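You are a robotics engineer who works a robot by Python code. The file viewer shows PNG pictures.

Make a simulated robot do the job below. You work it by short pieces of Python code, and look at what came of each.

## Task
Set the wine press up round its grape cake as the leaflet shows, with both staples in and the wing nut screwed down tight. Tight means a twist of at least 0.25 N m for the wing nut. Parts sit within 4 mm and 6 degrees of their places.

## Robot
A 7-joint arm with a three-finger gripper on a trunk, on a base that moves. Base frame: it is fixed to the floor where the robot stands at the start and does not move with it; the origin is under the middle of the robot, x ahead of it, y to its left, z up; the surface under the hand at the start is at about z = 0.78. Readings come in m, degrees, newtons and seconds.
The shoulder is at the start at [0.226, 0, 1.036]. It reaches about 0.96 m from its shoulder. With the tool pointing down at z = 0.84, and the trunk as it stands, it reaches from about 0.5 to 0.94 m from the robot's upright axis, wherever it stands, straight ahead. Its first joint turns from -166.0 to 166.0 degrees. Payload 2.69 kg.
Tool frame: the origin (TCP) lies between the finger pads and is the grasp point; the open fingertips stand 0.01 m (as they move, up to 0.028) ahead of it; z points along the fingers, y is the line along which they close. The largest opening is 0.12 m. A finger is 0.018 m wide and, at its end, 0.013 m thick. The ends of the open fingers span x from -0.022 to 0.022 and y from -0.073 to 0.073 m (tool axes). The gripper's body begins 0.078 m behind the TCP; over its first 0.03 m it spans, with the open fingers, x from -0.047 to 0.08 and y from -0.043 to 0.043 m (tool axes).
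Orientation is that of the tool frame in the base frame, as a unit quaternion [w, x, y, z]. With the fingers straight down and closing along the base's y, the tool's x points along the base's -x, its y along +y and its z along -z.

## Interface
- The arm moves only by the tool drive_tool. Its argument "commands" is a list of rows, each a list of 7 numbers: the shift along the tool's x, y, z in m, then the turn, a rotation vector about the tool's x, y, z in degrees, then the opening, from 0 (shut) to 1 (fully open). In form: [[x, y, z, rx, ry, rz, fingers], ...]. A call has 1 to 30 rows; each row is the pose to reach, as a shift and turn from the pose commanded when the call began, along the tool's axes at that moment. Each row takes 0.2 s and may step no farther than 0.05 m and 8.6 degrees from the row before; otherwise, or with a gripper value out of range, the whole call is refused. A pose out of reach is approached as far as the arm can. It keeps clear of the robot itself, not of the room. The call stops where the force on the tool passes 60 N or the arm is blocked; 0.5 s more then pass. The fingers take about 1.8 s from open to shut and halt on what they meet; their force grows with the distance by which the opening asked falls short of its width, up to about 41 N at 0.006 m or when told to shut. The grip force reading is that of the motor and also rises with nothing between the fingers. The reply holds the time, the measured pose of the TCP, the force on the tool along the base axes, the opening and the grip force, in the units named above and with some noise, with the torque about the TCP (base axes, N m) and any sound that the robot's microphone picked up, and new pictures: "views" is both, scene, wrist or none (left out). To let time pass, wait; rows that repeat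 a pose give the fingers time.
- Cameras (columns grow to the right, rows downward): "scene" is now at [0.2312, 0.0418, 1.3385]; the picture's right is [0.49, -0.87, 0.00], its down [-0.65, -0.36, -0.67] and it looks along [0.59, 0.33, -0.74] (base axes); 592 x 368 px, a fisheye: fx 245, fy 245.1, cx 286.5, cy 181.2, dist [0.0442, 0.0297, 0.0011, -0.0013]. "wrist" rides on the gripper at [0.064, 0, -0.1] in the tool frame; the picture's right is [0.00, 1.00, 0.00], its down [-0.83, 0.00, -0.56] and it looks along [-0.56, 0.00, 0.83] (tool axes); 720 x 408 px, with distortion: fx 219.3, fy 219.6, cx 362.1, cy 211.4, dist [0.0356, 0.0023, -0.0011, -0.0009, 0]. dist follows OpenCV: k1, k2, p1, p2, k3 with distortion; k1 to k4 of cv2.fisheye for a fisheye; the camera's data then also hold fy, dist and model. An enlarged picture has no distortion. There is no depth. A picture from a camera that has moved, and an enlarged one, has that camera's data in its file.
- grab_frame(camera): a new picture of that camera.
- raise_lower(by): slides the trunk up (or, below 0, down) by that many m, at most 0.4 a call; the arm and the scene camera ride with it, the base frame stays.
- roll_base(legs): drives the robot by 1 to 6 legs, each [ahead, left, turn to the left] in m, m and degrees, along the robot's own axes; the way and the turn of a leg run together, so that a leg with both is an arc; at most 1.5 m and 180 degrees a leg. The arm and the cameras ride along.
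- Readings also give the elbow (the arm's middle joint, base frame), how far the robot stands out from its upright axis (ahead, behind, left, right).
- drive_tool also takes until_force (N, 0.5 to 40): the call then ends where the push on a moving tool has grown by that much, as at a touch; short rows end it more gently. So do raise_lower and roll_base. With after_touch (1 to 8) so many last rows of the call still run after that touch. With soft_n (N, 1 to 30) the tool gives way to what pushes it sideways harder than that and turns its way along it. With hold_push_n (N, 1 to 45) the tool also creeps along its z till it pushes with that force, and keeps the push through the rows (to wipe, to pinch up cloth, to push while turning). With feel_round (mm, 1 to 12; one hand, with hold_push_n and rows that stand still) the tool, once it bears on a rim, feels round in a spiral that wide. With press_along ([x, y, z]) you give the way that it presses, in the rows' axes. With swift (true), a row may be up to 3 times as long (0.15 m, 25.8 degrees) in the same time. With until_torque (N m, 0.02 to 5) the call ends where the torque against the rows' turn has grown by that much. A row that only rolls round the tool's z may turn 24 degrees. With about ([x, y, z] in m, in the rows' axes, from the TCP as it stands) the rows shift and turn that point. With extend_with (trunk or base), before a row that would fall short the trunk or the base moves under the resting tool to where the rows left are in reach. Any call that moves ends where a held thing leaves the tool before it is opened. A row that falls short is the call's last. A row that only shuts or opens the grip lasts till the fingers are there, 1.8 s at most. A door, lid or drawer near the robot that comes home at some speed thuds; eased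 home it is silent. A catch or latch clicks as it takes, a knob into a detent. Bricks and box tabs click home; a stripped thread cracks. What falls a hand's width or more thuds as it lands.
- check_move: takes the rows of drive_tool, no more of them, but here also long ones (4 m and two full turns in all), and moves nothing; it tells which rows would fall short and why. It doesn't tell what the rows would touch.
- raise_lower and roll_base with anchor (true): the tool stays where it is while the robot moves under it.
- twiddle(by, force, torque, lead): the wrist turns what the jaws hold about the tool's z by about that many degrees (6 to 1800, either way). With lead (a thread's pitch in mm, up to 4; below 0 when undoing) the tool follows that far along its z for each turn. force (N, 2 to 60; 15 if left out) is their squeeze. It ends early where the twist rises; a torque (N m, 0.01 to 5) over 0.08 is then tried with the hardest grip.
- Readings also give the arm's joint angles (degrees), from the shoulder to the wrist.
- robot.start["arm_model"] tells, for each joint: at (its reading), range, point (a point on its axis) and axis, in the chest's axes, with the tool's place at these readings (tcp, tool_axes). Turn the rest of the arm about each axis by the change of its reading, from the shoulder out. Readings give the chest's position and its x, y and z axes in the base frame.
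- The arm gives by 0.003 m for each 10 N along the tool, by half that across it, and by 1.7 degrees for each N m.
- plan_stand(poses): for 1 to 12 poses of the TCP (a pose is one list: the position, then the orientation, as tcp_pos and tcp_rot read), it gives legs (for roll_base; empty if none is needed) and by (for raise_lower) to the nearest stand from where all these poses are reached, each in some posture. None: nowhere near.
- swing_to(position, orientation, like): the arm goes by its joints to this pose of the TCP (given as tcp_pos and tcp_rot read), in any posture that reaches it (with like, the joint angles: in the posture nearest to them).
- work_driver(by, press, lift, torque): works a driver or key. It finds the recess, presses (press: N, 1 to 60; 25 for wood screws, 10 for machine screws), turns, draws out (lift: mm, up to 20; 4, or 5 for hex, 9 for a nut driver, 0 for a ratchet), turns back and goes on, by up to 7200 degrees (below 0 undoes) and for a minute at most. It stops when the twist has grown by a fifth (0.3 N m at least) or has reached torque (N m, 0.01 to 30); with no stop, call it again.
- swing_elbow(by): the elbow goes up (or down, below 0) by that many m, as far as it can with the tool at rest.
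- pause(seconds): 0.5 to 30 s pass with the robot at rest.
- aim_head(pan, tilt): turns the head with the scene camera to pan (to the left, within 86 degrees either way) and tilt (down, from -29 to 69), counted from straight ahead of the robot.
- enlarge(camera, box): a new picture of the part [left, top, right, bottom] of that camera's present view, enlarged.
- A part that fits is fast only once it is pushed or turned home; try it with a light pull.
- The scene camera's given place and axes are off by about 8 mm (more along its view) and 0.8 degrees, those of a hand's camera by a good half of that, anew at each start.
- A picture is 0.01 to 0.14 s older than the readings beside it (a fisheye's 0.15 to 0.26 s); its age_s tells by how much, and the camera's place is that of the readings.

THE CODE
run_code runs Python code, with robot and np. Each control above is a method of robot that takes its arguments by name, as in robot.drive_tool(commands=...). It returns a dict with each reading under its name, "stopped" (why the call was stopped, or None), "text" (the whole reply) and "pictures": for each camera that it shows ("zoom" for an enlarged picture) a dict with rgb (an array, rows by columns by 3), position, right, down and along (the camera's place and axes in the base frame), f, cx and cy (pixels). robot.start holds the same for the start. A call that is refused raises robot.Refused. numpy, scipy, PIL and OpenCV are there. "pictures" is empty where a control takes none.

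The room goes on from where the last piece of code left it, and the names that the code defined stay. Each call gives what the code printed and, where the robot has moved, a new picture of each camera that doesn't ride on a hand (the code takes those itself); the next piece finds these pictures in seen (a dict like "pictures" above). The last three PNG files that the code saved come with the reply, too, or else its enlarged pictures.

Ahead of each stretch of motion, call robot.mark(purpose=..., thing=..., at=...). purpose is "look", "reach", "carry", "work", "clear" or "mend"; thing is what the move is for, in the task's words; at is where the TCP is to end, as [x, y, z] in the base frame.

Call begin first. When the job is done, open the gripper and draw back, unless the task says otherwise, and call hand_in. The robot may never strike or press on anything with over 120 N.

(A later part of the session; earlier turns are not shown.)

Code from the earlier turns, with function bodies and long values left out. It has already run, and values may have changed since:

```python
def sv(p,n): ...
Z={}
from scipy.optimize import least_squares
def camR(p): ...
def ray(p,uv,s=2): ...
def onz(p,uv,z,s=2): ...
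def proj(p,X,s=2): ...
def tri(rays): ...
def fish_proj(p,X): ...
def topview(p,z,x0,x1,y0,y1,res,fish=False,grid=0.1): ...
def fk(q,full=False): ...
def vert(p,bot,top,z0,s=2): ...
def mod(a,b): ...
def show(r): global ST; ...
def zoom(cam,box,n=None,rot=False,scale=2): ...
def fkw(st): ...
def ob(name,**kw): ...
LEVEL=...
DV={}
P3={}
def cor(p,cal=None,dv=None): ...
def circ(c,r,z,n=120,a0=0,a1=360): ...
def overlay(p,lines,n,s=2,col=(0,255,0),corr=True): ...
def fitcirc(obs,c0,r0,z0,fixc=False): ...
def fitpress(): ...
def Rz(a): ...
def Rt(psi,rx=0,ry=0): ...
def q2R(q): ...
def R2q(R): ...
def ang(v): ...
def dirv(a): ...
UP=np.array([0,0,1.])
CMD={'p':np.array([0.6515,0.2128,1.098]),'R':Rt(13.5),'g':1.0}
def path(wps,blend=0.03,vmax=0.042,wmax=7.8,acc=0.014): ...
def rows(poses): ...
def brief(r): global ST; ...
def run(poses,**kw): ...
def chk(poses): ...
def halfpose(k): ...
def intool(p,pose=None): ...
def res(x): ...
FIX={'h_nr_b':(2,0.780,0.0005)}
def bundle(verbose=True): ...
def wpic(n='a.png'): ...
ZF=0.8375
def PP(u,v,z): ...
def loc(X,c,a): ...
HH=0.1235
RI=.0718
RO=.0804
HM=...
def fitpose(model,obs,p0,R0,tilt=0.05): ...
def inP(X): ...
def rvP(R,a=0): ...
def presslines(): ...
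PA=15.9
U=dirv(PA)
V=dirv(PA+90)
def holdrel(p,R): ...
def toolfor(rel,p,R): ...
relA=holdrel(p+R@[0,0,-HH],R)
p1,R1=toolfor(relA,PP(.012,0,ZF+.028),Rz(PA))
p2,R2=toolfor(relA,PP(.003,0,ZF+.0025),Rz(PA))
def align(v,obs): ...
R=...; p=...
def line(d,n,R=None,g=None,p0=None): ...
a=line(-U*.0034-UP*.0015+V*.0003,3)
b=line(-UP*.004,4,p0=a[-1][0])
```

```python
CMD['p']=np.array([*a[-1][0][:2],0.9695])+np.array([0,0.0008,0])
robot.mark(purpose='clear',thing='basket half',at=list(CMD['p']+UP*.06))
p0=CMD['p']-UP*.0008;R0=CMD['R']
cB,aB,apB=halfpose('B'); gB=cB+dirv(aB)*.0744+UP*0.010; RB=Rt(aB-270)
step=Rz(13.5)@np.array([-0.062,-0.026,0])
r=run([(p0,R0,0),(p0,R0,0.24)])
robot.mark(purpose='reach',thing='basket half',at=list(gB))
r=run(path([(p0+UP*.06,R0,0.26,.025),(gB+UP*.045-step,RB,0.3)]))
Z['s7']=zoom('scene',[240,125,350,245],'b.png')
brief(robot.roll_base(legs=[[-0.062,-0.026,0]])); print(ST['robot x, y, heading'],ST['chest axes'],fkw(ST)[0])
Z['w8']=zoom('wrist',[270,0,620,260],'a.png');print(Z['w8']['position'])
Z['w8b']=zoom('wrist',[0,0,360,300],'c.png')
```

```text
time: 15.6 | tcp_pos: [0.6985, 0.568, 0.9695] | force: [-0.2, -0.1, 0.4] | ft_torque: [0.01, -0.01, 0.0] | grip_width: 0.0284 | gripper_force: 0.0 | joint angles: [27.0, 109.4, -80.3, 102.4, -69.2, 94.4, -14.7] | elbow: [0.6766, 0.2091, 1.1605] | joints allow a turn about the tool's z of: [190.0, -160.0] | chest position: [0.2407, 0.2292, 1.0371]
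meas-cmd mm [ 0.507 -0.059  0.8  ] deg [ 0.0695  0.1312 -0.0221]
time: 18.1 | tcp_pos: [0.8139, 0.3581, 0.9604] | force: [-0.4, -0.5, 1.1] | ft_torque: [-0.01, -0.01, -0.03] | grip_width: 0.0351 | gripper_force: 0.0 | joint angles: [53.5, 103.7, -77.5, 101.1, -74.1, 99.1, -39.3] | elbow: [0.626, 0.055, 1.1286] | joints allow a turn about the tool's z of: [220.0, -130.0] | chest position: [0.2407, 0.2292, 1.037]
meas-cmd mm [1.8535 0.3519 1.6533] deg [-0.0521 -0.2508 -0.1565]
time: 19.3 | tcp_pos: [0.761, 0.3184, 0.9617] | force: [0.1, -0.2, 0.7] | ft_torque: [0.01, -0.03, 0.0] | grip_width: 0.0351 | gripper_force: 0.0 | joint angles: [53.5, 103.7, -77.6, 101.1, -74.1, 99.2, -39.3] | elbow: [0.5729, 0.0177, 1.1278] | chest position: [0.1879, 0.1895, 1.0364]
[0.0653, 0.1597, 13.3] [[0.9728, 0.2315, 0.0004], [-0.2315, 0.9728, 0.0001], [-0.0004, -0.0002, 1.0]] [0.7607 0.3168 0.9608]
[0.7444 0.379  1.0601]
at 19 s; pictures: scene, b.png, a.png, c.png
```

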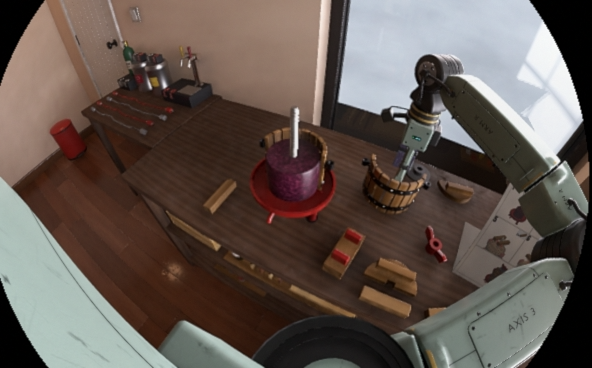

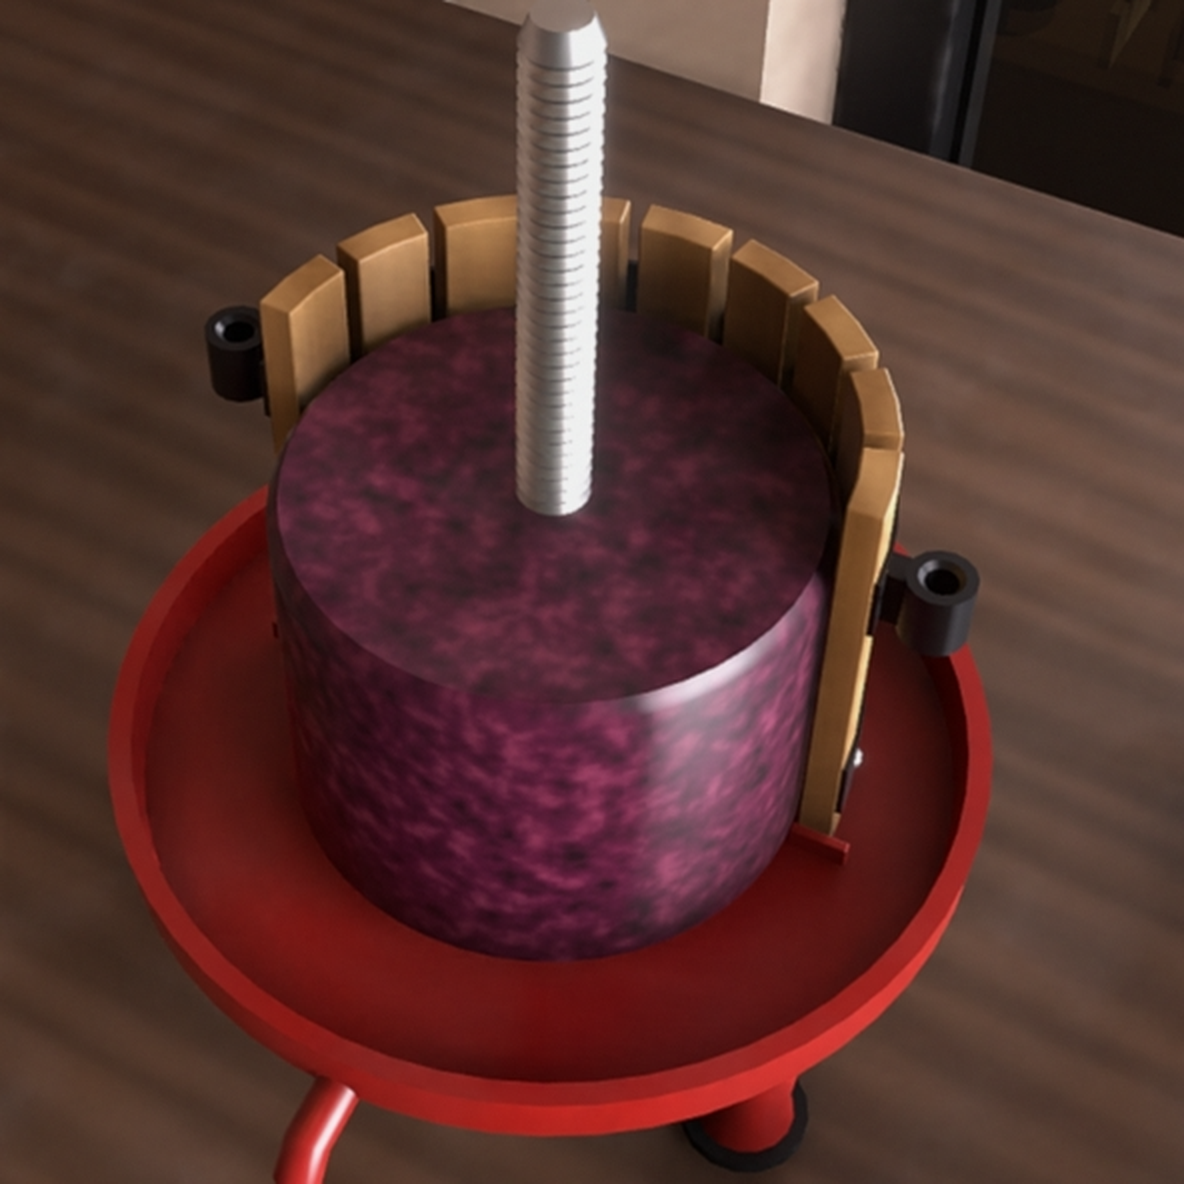

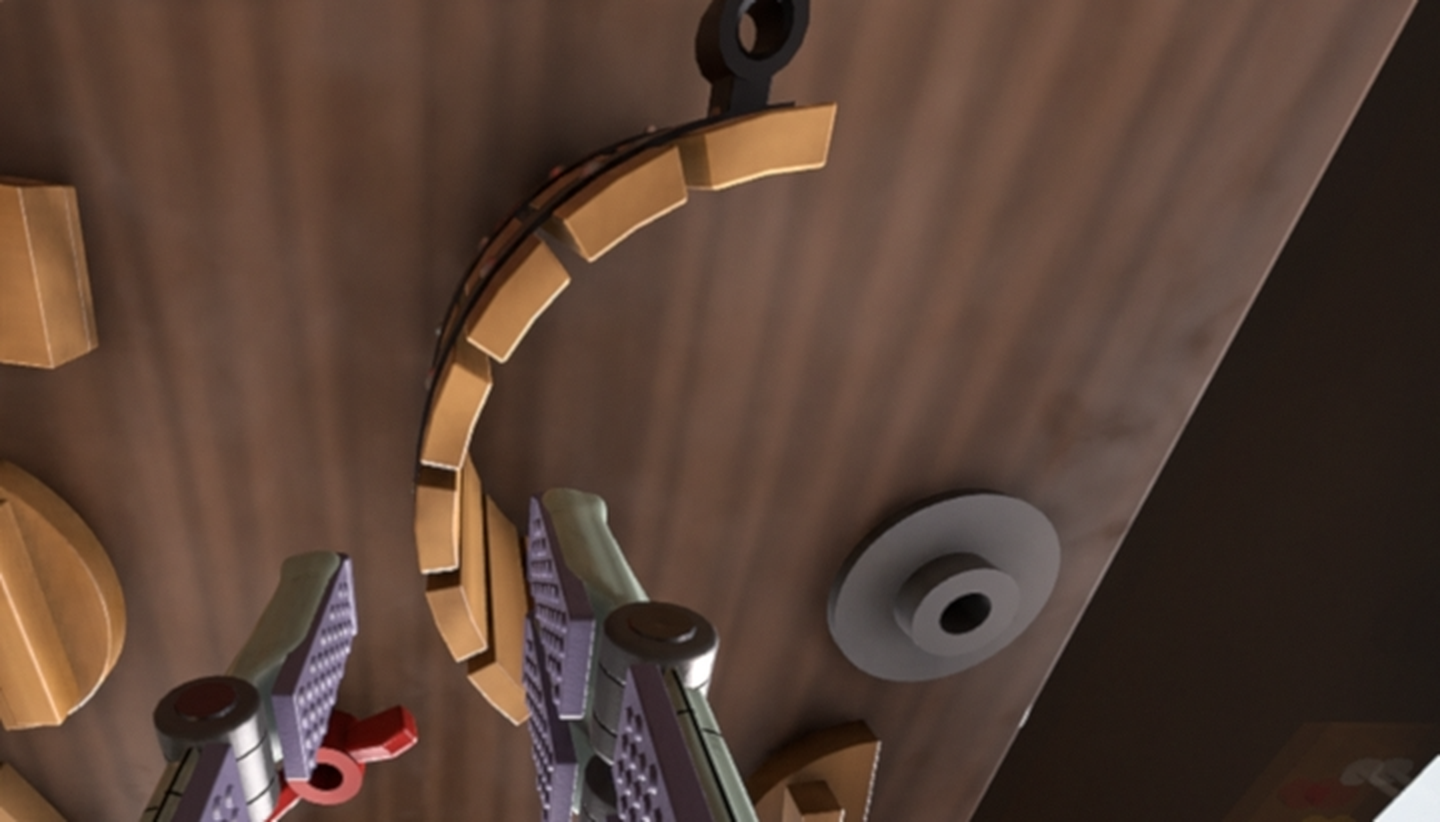

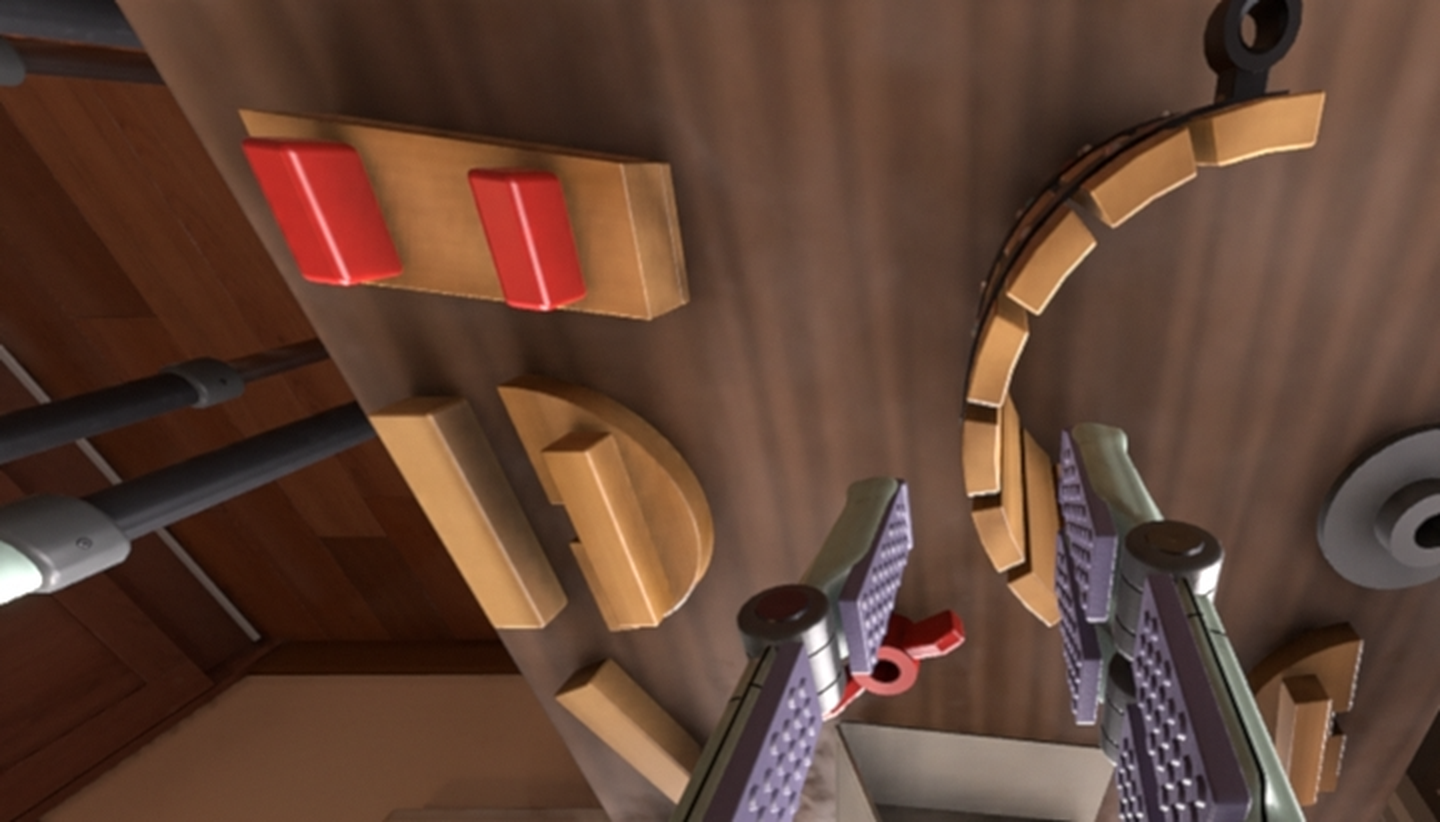

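```python
align('s7',dict(sp_base=(553,490),rib=(847,846)))
p,R=fitpose(HM,{'s7':dict(lo=(260,301),li=(287,313),ri=(848,510),ro=(882,521),el=(234,328),er=(942,577))},PP(.0,0,.961),Rz(PA),tilt=.0005)
print(inP(p),rvP(R))
for uv in [(260,301),(287,313),(848,510),(882,521)]: print(inP(onz(cor(Z['s7']),uv,ZF+HH)))
for n,uv in dict(B_lo=(837,103),B_li=(826,166),plate=(965,613),f_l=(881,742)).items(): ob(n,w8=uv)
for n,uv in dict(h_nl=(239,109),h_fl=(620,163),h_fr=(649,320),h_fr_b=(690,301),l_l=(498,386),l_r=(613,631),n_l=(552,504),n_r=(570,544)).items(): ob(n,w8b=uv)
Z['s8']=zoom('scene',[243,103,348,228],'a.png')
Z['s8b']=zoom('scene',[320,222,425,322],'b.png')
bundle()
print(halfpose('B'))
print(Rt(13.3-90).T@(Z['w8']['position']-ST['tcp_pos']))
```

```text
align s7 [ 0.0002 -0.0007  0.0003 -0.0006  0.0005 -0.0017] [ 0.6 -1.5 -0.3  1.7]
res [-3.7  1.6  0.1  0.4 -1.4 -0.3  1.2  1.5  2.9 -2.7  0.2 -1.2  0.   0.2]
[0.0001 0.0012 0.9612] [ 0.0015  0.0041 -0.2454]
[0.0036 0.0812 0.961 ]
[0.0028 0.0731 0.961 ]
[ 0.0021 -0.0709  0.961 ]
[ 0.0023 -0.0788  0.961 ]
cal {'wrist': array([ 0.006 , -0.0033, -0.0058, -0.0036, -0.004 , -0.0016]), 'scene': array([ 0.0019, -0.0012,  0.0031, -0.0003, -0.0014,  0.0005])}
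('scene', 0) [ 0.0003 -0.      0.0004 -0.     -0.0001  0.0004]
('scene', 1) [-0.0003  0.0007 -0.0006  0.0004 -0.0007  0.0009]
('scene', 4) [ 0.     -0.0007  0.0002 -0.0004  0.0009 -0.0014]
('wrist', 0) [-0.     -0.0003  0.0001  0.0015 -0.0004  0.0002]
('wrist', 1) [-0.0002  0.0003 -0.0017 -0.0009  0.0001  0.0013]
('wrist', 2) [ 0.0008 -0.0002  0.0009  0.0005  0.0004 -0.0004]
('wrist', 4) [-0.0002 -0.0004  0.0003 -0.0005  0.0005 -0.0005]
('wrist', 9) [-0.0004  0.0007  0.0003 -0.0004 -0.0002 -0.0006]
bask 1.4/2.3 A_lo; nut 0.7/1.0 f_l; press 1.4/2.4 rib; s1_bask 1.5/3.0 A_li; s1_press 1.1/1.5 rib; s1_stap 1.3/2.4 l_l; s4 1.2/1.8 rib; stap 2.3/4.9 n_l; w1_bask 1.0/1.8 eA_r; w1_press 2.3/2.6 sp_base; w1_stap 1.0/1.8 h_nr_b; w2_a 1.4/2.2 A_li; w2_f 0.6/0.8 A5_ir; w2_l 0.6/0.7 f_r; w4_a 0.5/0.5 h_fr; w8 1.3/1.9 B_li; w8b 1.4/2.4 l_r; w_bask 1.3/1.9 A_lo; w_press 0.6/0.6 rib; w_stap 1.0/1.5 l_r; 
(array([0.8298, 0.3349, 0.9039]), np.float64(193.42564133712335), array([0.7551, 0.317 , 0.9039]))
[ 0.0628 -0.0022 -0.0984]
at 19 s; pictures: a.png, b.png
```

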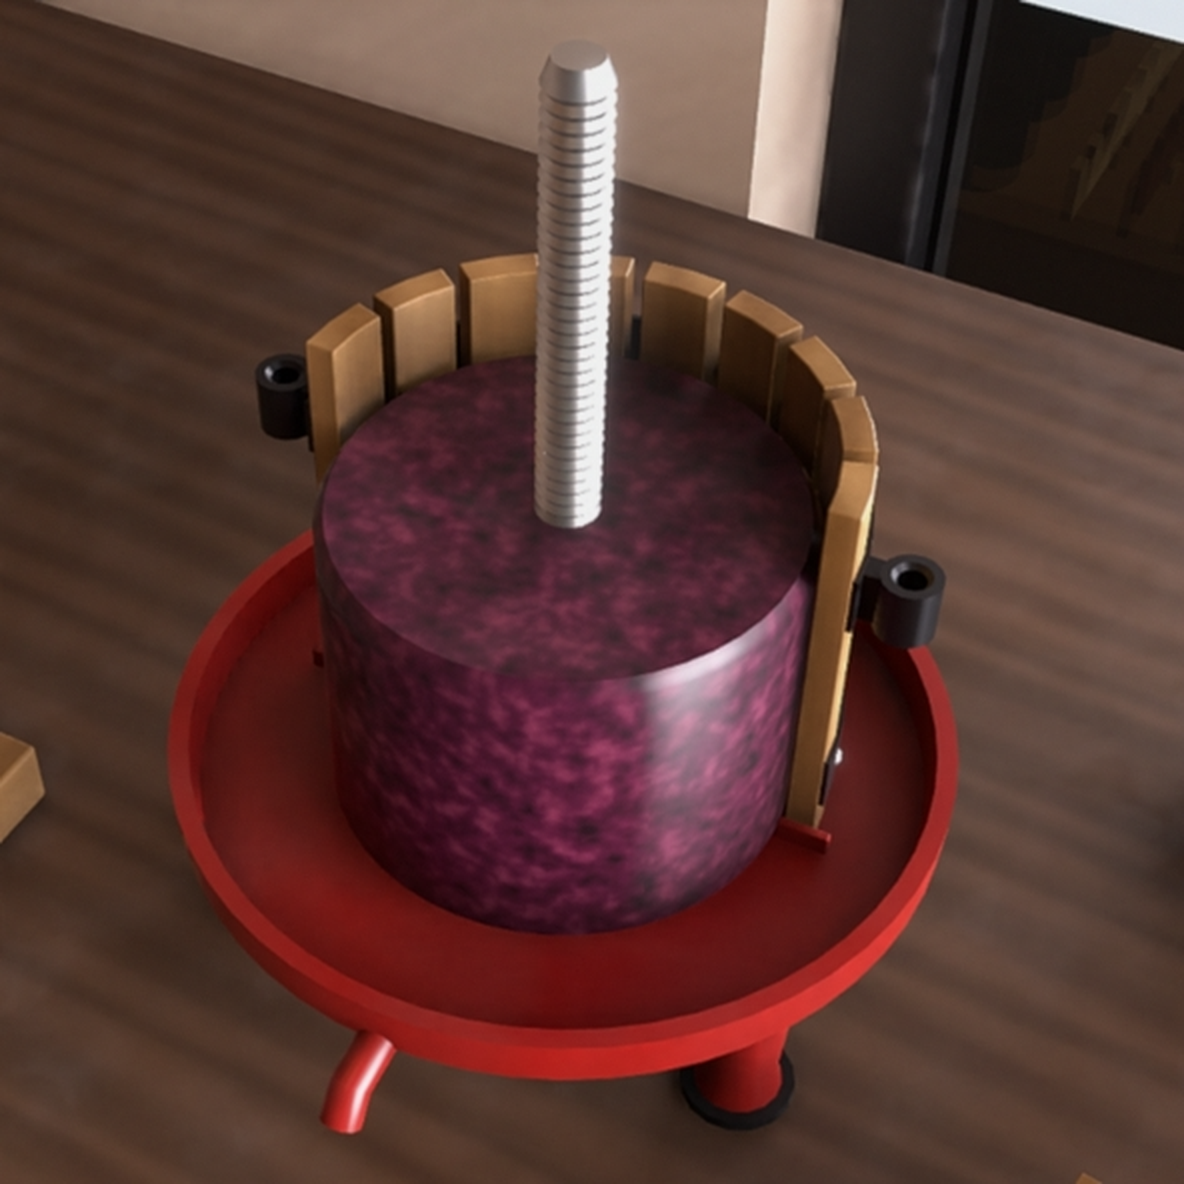

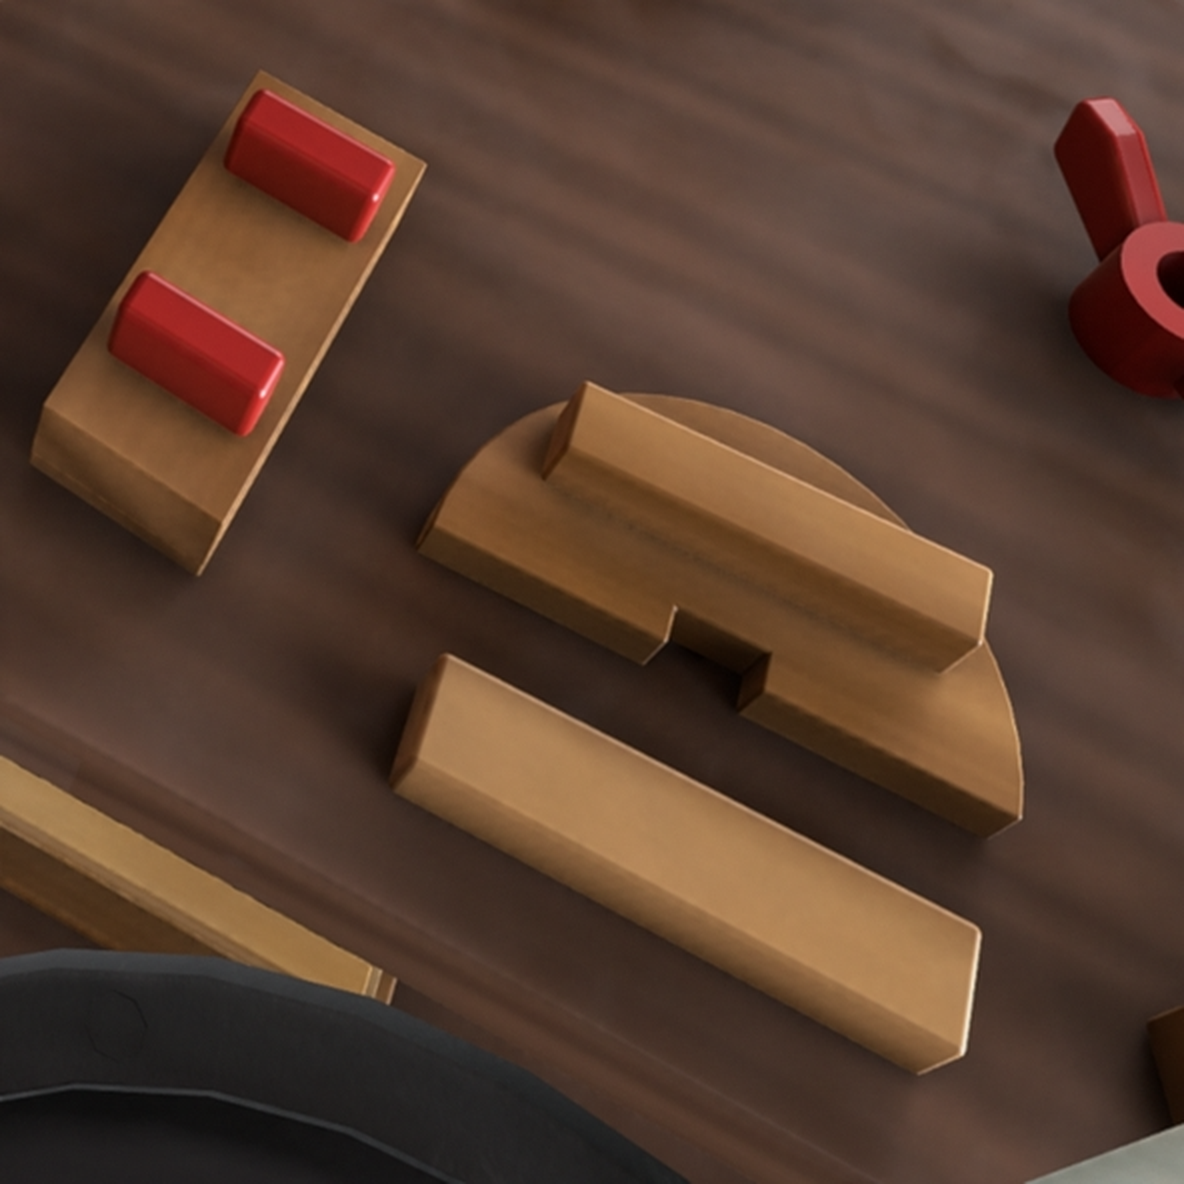

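```python
for n,uv in dict(h_nl=(44,401),h_fl=(261,70),h_fr=(427,164),h_nr=(221,524),h_nr_b=(200,576),l_l=(431,526),l_r=(1023,817),ni_l=(676,606),ni_r=(772,655)).items(): ob(n,s8b=uv)
ob('sp_top',s8=(579,56));ob('sp_base',s8=(568,505));ob('rib',s8=(828,838))
bundle(False);print(inP(P3['sp_top']),inP(P3['sp_base']),inP(P3['rib']),DV[('scene',9)])
CMD.update(p=np.array([0.7604,0.3178,0.9608]),R=Rt(13.2-90))
cB,aB,apB=halfpose('B'); gB=cB+dirv(aB)*.0744+UP*0.009; RB=Rt(aB-270)
robot.mark(purpose='reach',thing='basket half',at=list(gB))
r=run(path([(gB+UP*.025,RB,.28,.01),(gB,RB,.21)])+[(gB,RB,0)])
assert 0.007<r['grip_width']<0.016
RP=Rt(PA-90)
robot.mark(purpose='carry',thing='basket half',at=list(PP(-.0744,0,.970)))
pp=path([(gB+UP*.085-U*.02,RB,0,.04),(PP(-.168,-.19,1.0),RP,0,.06),(PP(-.168,-.02,1.0),RP,0,.05),(PP(-.10,0,.998),RP,0)],vmax=.035,acc=.01)
chk(pp)
r=run(pp)
Z['w10']=zoom('wrist',[280,0,680,300],'a.png')
Z['s10']=zoom('scene',[230,103,348,235],'b.png')
```

```text
[-0.0002  0.0004  1.0707] [-0.001   0.0002  0.9372] [-0.001  -0.0849  0.8433] [ 0.0006 -0.0008 -0.0007  0.0001  0.0003 -0.    ]
time: 21.4 | tcp_pos: [0.7566, 0.3157, 0.9134] | force: [0.3, 0.3, -0.4] | ft_torque: [0.02, -0.05, 0.0] | grip_width: 0.0136 | gripper_force: 40.6 | joint angles: [54.7, 100.4, -81.4, 104.8, -78.0, 95.5, -38.2] | elbow: [0.5718, 0.0076, 1.105] | joints allow a turn about the tool's z of: [220.0, -130.0] | chest position: [0.1879, 0.1894, 1.0363]
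meas-cmd mm [-0.6511 -1.9716  0.4553] deg [-0.213  -0.2698 -0.3411]
19 rows; every row is in reach
time: 25.7 | tcp_pos: [0.5311, 0.5185, 0.998] | force: [0.5, 0.4, -2.8] | ft_torque: [0.0, 0.06, 0.0] | grip_width: 0.0136 | gripper_force: 40.8 | joint angles: [26.6, 112.5, -71.7, 116.4, -61.8, 95.2, 2.4] | elbow: [0.6129, 0.17, 1.1866] | joints allow a turn about the tool's z of: [170.0, -180.0] | chest position: [0.188, 0.1895, 1.0362]
meas-cmd mm [-0.2259 -0.4041  0.    ] deg [ 0.0224 -0.1605 -0.0522]
at 26 s; pictures: scene, a.png, b.png
```

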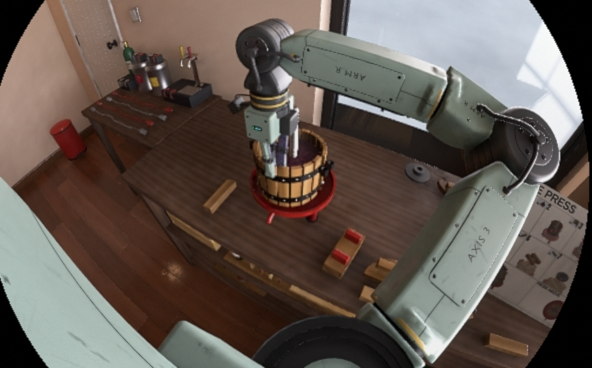

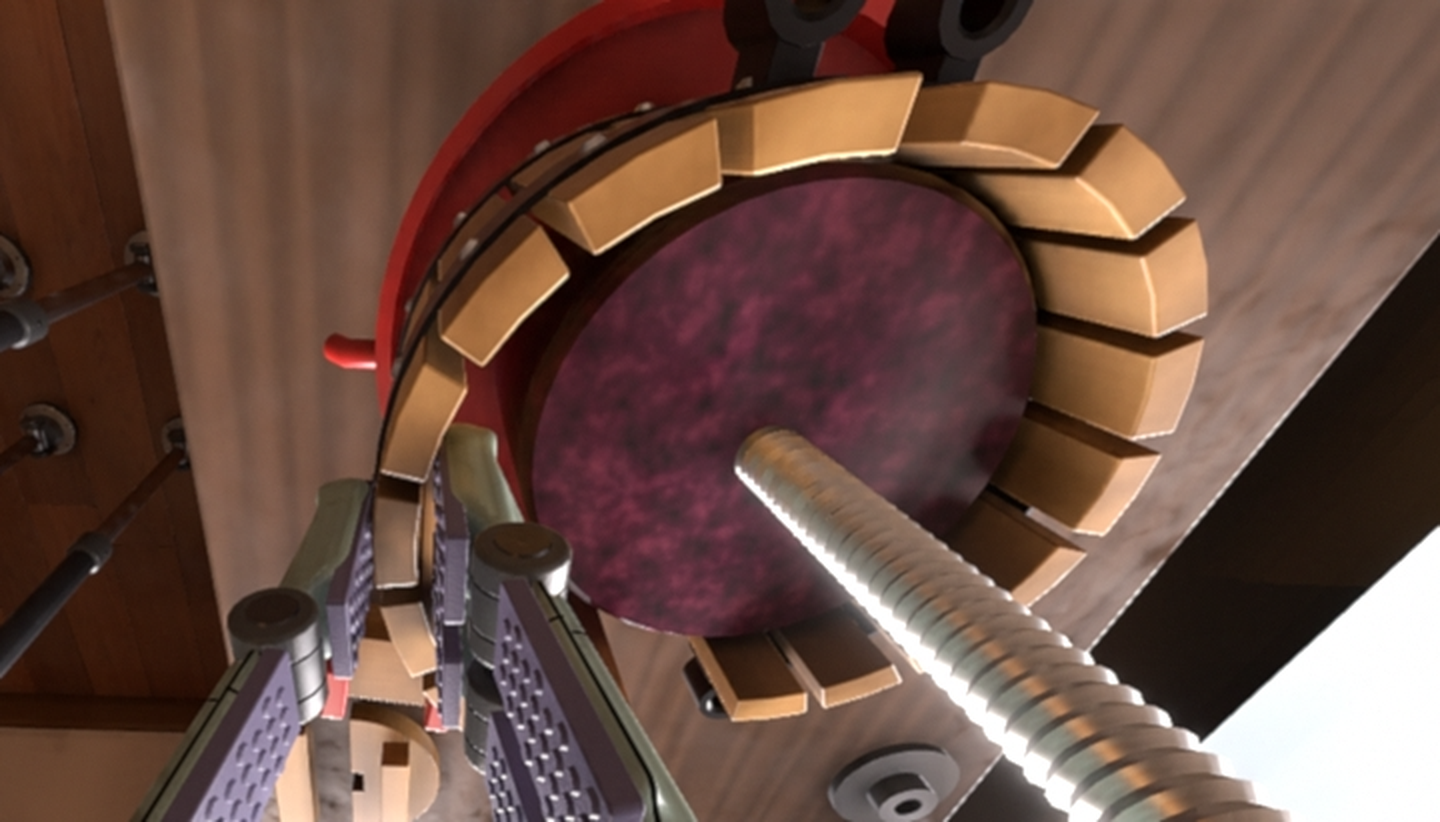

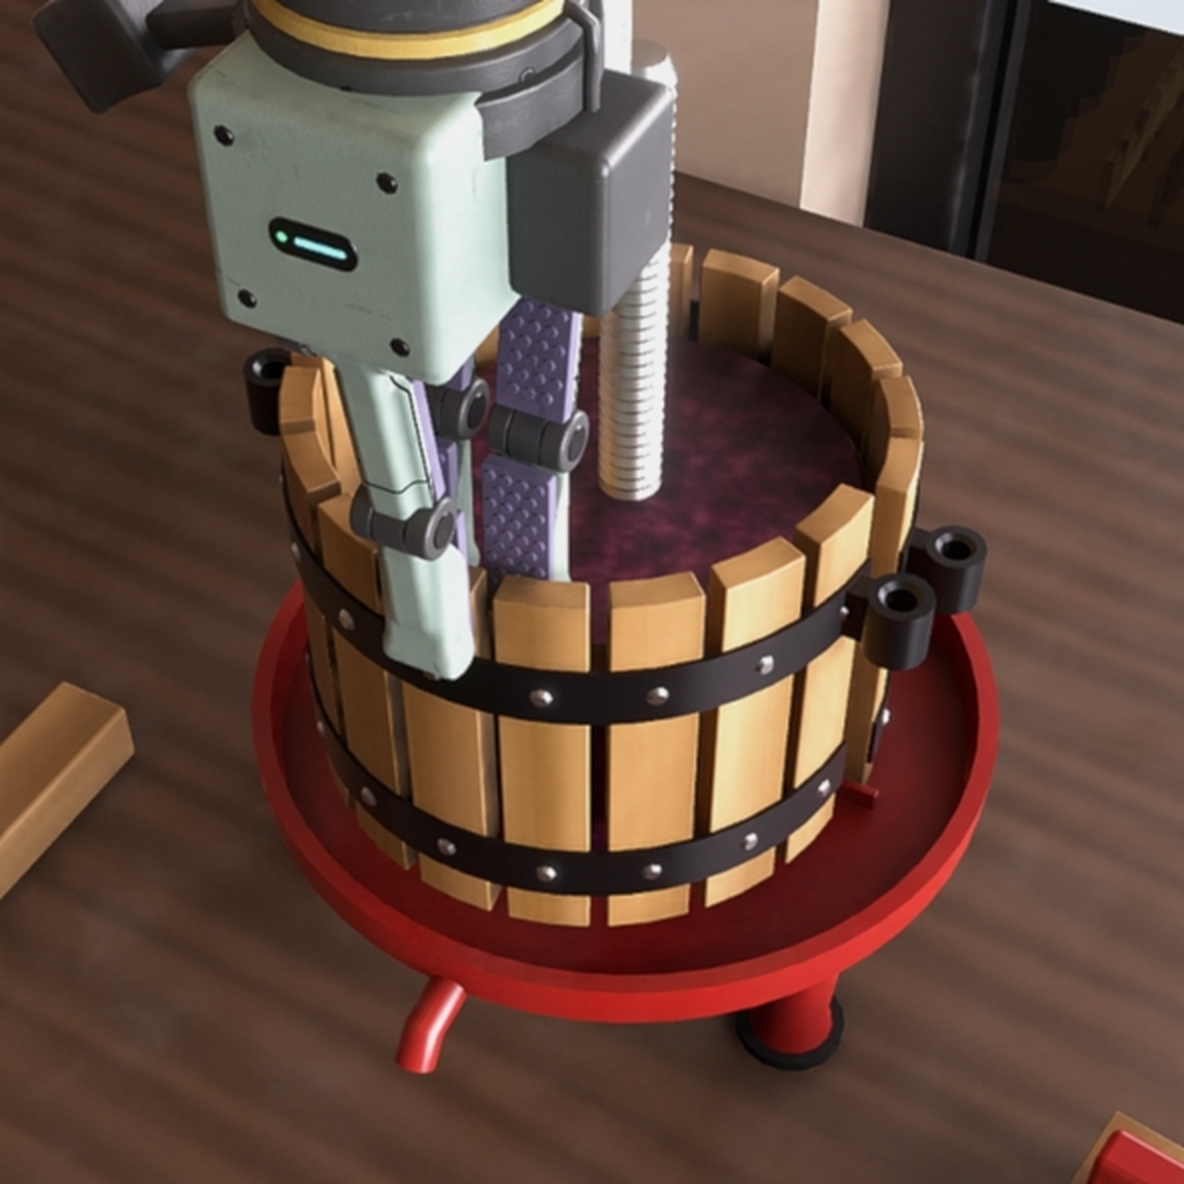

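```python
ob('PA_lo',s7=(260,301),s8=(306,340),w10=(986,82));ob('PA_li',s7=(287,313),s8=(331,351),w10=(962,140))
ob('PA_ri',s7=(848,510),s8=(830,510),w10=(725,702));ob('PA_ro',s7=(882,521),s8=(860,519),w10=(733,721))
ob('PA_el',s7=(234,328),s8=(283,373));ob('PA_er',s7=(942,577),s8=(912,577),s10=(956,548))
ob('sp_base',s7=(553,490),s10=(630,478),w10=(770,457));ob('rib',s7=(847,846),s10=(877,794));ob('plate',w10=(908,802))
LEVEL+=[['PA_lo','PA_li','PA_ri','PA_ro'],['PA_el','PA_er']]
bundle(False)
for n in P3:
    if n[:2] in('PA','sp','ri'): print(n,inP(P3[n]))
def pol(r,t,z): return (r*np.cos(np.radians(t)),r*np.sin(np.radians(t)),z)
HM=dict(el=(.012,.0937,-.0205),er=(.012,-.0937,-.0205))
for i in range(9):
    for t in (88-20*i,72-20*i):
        for nm,r_ in (('o',RO),('i',RI)):
            HM[(nm,t)]=pol(r_,t,0);HM[(nm+'b',t)]=pol(r_,t,-HH)
p,R=fitpose(HM,{'s10':{('o',88):(872,496),('i',88):(841,483),'el':(900,597),('o',-88):(287,366),('i',-88):(322,368),('o',68):(805,558),('o',52):(720,591),('o',48):(705,596),('o',32):(610,611),('o',28):(590,612),('o',12):(492,600),('ob',48):(689,912),('ob',32):(608,926),('ob',28):(590,926),('ob',12):(509,916),('ob',52):(706,908)},
 'w10':{('o',-88):(923,73),('i',-88):(895,154),('o',8):(375,588),('i',8):(418,583),('o',-12):(381,470),('i',-12):(425,480)}},PP(-.025,0,.99),Rz(PA+180))
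print(inP(p),rvP(R,180),inP(p+R@[0,0,-HH]))
```

```text
sp_top [0.0005 0.001  1.0709]
rib [-0.0003 -0.0843  0.8434]
sp_base [-0.0004  0.0007  0.9375]
PA_lo [0.0017 0.0811 0.9632]
PA_li [0.0012 0.073  0.9632]
PA_ri [-0.0003 -0.071   0.9634]
PA_ro [ 0.0009 -0.0787  0.9632]
PA_el [0.0141 0.0981 0.9376]
PA_er [ 0.0138 -0.0915  0.9376]
res [  3.   -0.2   2.3   0.8   1.7   0.3  38.2 -62.4  30.6 -55.7   1.3  -1.9   7.9  -0.3   0.8   0.9   1.9  -0.6  -2.3  -1.2   0.9   0.6  -0.7   1.5   1.1   0.3
  -1.3   0.6  -0.3   0.7   0.9  -0.5  -1.3  -1.5   0.4  -7.9   0.2  -2.5  -3.9  -0.4  -1.5  -1.7  -2.6  -1.4  -0.1  -0.1]
[-0.0273  0.0001  0.9899] [-0.2934 -0.2816 -2.5373] [-0.0267 -0.0006  0.8664]
at 26 s; pictures: none, as the robot has not moved
```

```python
FIX['PA_lo']=(2,0.9618,0.0003);FIX['PA_el']=(2,0.9413,0.0002);FIX['PA_er']=(2,0.9413,0.0002)
bundle(False)
for n in P3:
    if n[:2] in('PA','sp','ri'): print(n,inP(P3[n]))
print(DV[('scene',11)],DV[('wrist',11)])
p,R=fitpose(HM,{'s10':{('o',88):(872,496),('i',88):(841,483),'el':(900,597),('o',-68):(287,366),('i',-68):(322,368),('o',68):(805,558),('o',48):(705,596),('o',32):(610,611),('o',28):(590,612),('o',12):(492,600),('ob',48):(689,912),('ob',32):(608,926),('ob',28):(590,926),('ob',12):(509,916),('ob',52):(706,908)},
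 'w10':{('o',-88):(923,73),('i',-88):(895,154),('o',8):(375,588),('i',8):(418,583),('o',-12):(381,470),('i',-12):(425,480)}},PP(-.025,0,.99),Rz(PA+180))
print(inP(p),rvP(R,180),inP(p+R@[0,0,-HH]))
def halflines(p,R):
    L=[]
    for i in range(9):
        a,b=88-20*i,72-20*i
        L.append(np.array([pol(RO,a,0),pol(RO,a-8,0),pol(RO,b,0),pol(RI,b,0),pol(RI,a-8,0),pol(RI,a,0),pol(RO,a,0)]))
        L.append(np.array([pol(RO,a,-HH),pol(RO,a-8,-HH),pol(RO,b,-HH)]))
    for e in('el','er'): L+=[circ(HM[e],.0085,HM[e][2],24),circ(HM[e],.005,HM[e][2],24)]
    return [l@R.T+p for l in L]
LA=halflines(PP(-.001,.0012,.9618),Rz(PA-.25))
overlay(Z['s10'],halflines(p,R)+LA,'a.png');overlay(Z['w10'],halflines(p,R)+LA,'b.png')
```

```text
sp_top [0.0005 0.0008 1.0702]
rib [-0.0004 -0.0846  0.8429]
sp_base [-0.0004  0.0005  0.9368]
PA_lo [0.0021 0.081  0.962 ]
PA_li [0.0015 0.0728 0.9621]
PA_ri [-0.     -0.0712  0.9623]
PA_ro [ 0.0012 -0.079   0.9621]
PA_el [0.0097 0.0947 0.9413]
PA_er [ 0.0095 -0.0927  0.9413]
[ 0.0002 -0.0001 -0.     -0.0003 -0.0002  0.    ] [-0.     -0.0008  0.0004 -0.002  -0.0011 -0.0011]
res [ 3.6  0.1  2.8  1.1  2.2  0.6 -0.4 -0.1 -3.   0.3  1.7 -1.6  1.   1.   2.  -0.6 -2.2 -1.2  1.   0.4 -0.5  1.5  1.2  0.2 -1.2  0.5 -0.1  0.4  1.1 -0.4  0.5
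  0.6  2.  -5.9  0.5 -1.9 -3.5  0.3 -0.7 -1.  -1.9 -0.7 -0.1 -0.1]
[-0.0271 -0.0003  0.9892] [-0.3088 -0.3197 -2.6494] [-0.0264 -0.001   0.8657]
at 26 s; pictures: a.png, b.png
```

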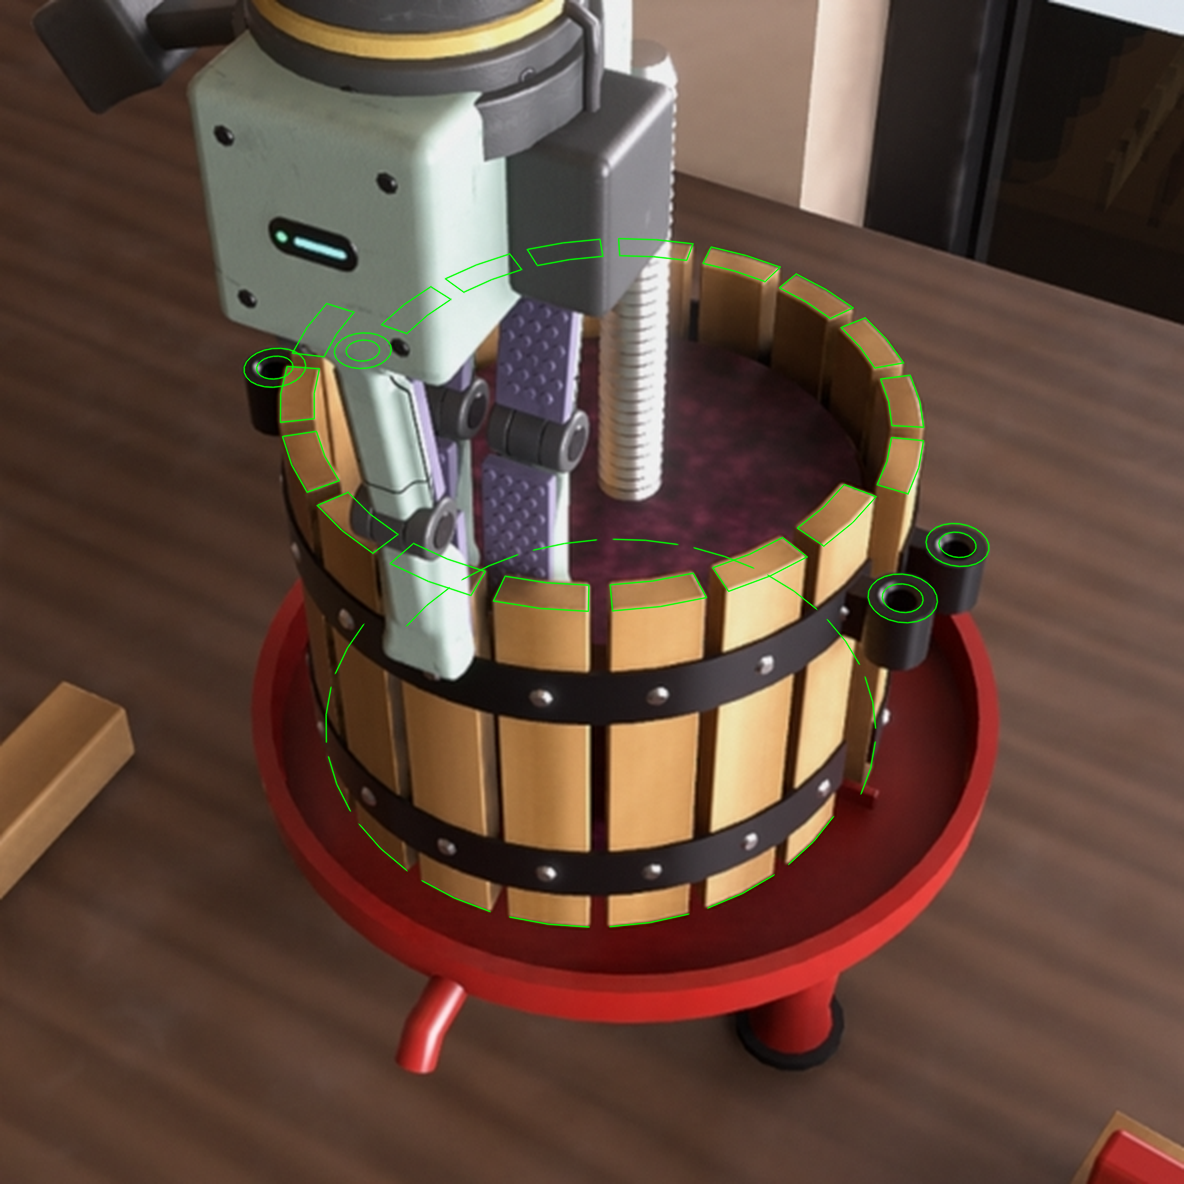

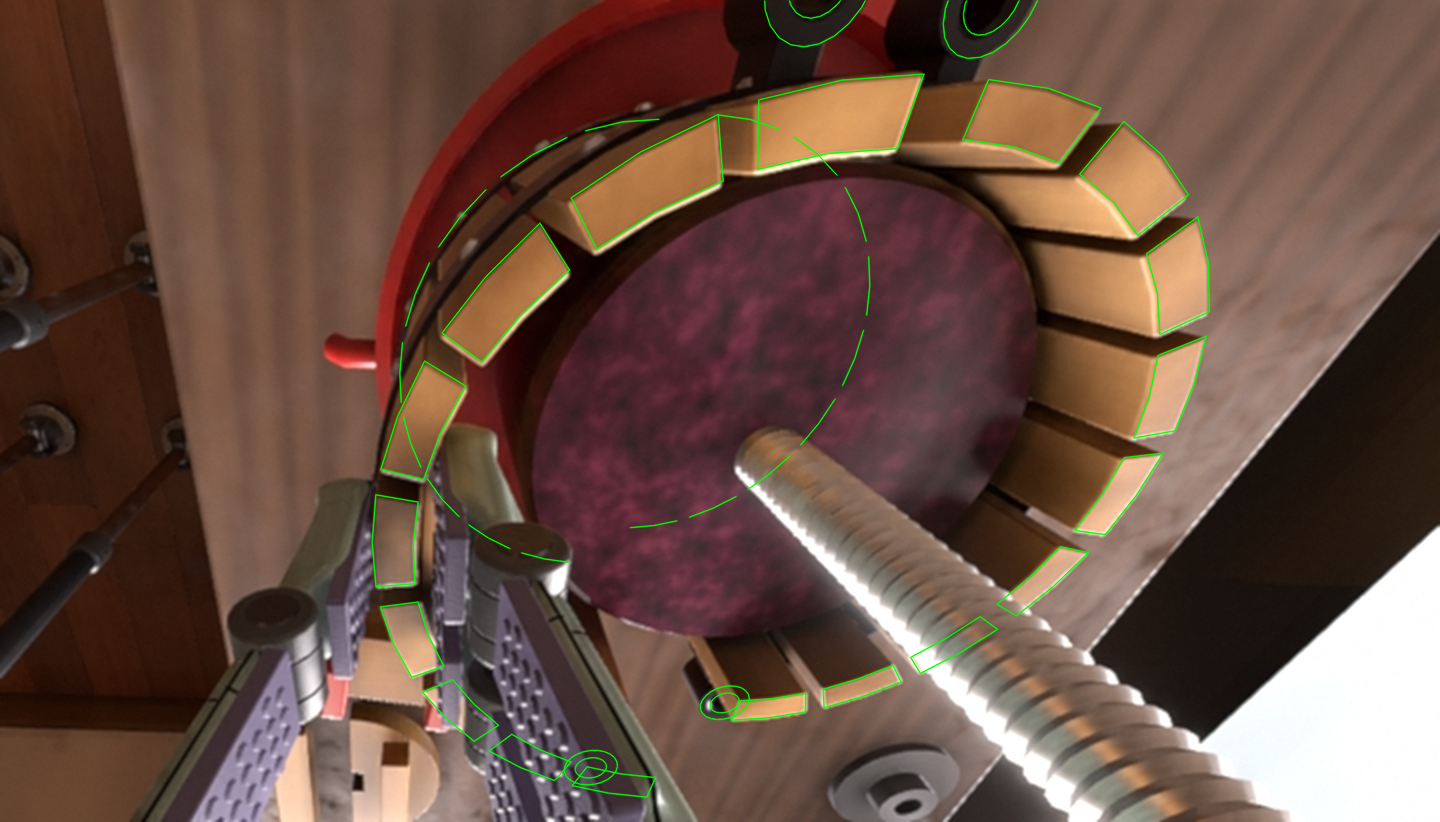

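```python
ZF=0.838
relB=holdrel(p+R@[0,0,-HH],R)
RBt=Rz(PA+180-.25)
p1,R1=toolfor(relB,PP(-.009,.001,ZF+.023),RBt); p2,R2=toolfor(relB,PP(-.0014,.001,ZF+.009),RBt); p3,R3=toolfor(relB,PP(-.0012,.001,ZF+.0022),RBt)
print(inP(p1),inP(p3))
r=run(path([(p1,R1,0,.008),(p2,R2,0,.004),(p3,R3,0)],vmax=.01,acc=.004))
Z['w11']=zoom('wrist',[280,0,680,300])
Z['s11']=zoom('scene',[230,103,348,235])
def held(rel): return CMD['p']+CMD['R']@rel[0],CMD['R']@rel[1]
p,R=held(relB);p=p+R@[0,0,HH]
align('s11',dict(PA_er=(956,548),rib=(877,794)))
overlay(Z['s11'],halflines(p,R)+LA,'a.png');overlay(Z['w11'],halflines(p,R)+LA,'b.png')
```

```text
[-0.0818 -0.0018  0.9937] [-0.074  -0.0018  0.9729]
time: 27.3 | tcp_pos: [0.5556, 0.524, 0.9722] | force: [-0.2, 0.3, -3.4] | ft_torque: [-0.03, 0.05, -0.04] | grip_width: 0.0136 | gripper_force: 41.1 | joint angles: [26.3, 109.8, -75.3, 114.7, -65.8, 94.3, -2.8] | elbow: [0.6192, 0.1717, 1.1678] | joints allow a turn about the tool's z of: [180.0, -170.0] | chest position: [0.188, 0.1895, 1.0361]
meas-cmd mm [-1.1804 -0.2835 -0.6681] deg [-0.4554 -0.3543 -0.1595]
align s11 [ 0.0001 -0.0001  0.0002  0.     -0.0002 -0.0001] [ 0.2 -0.4 -0.2  0.4]
at 27 s; pictures: scene, a.png, b.png
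```

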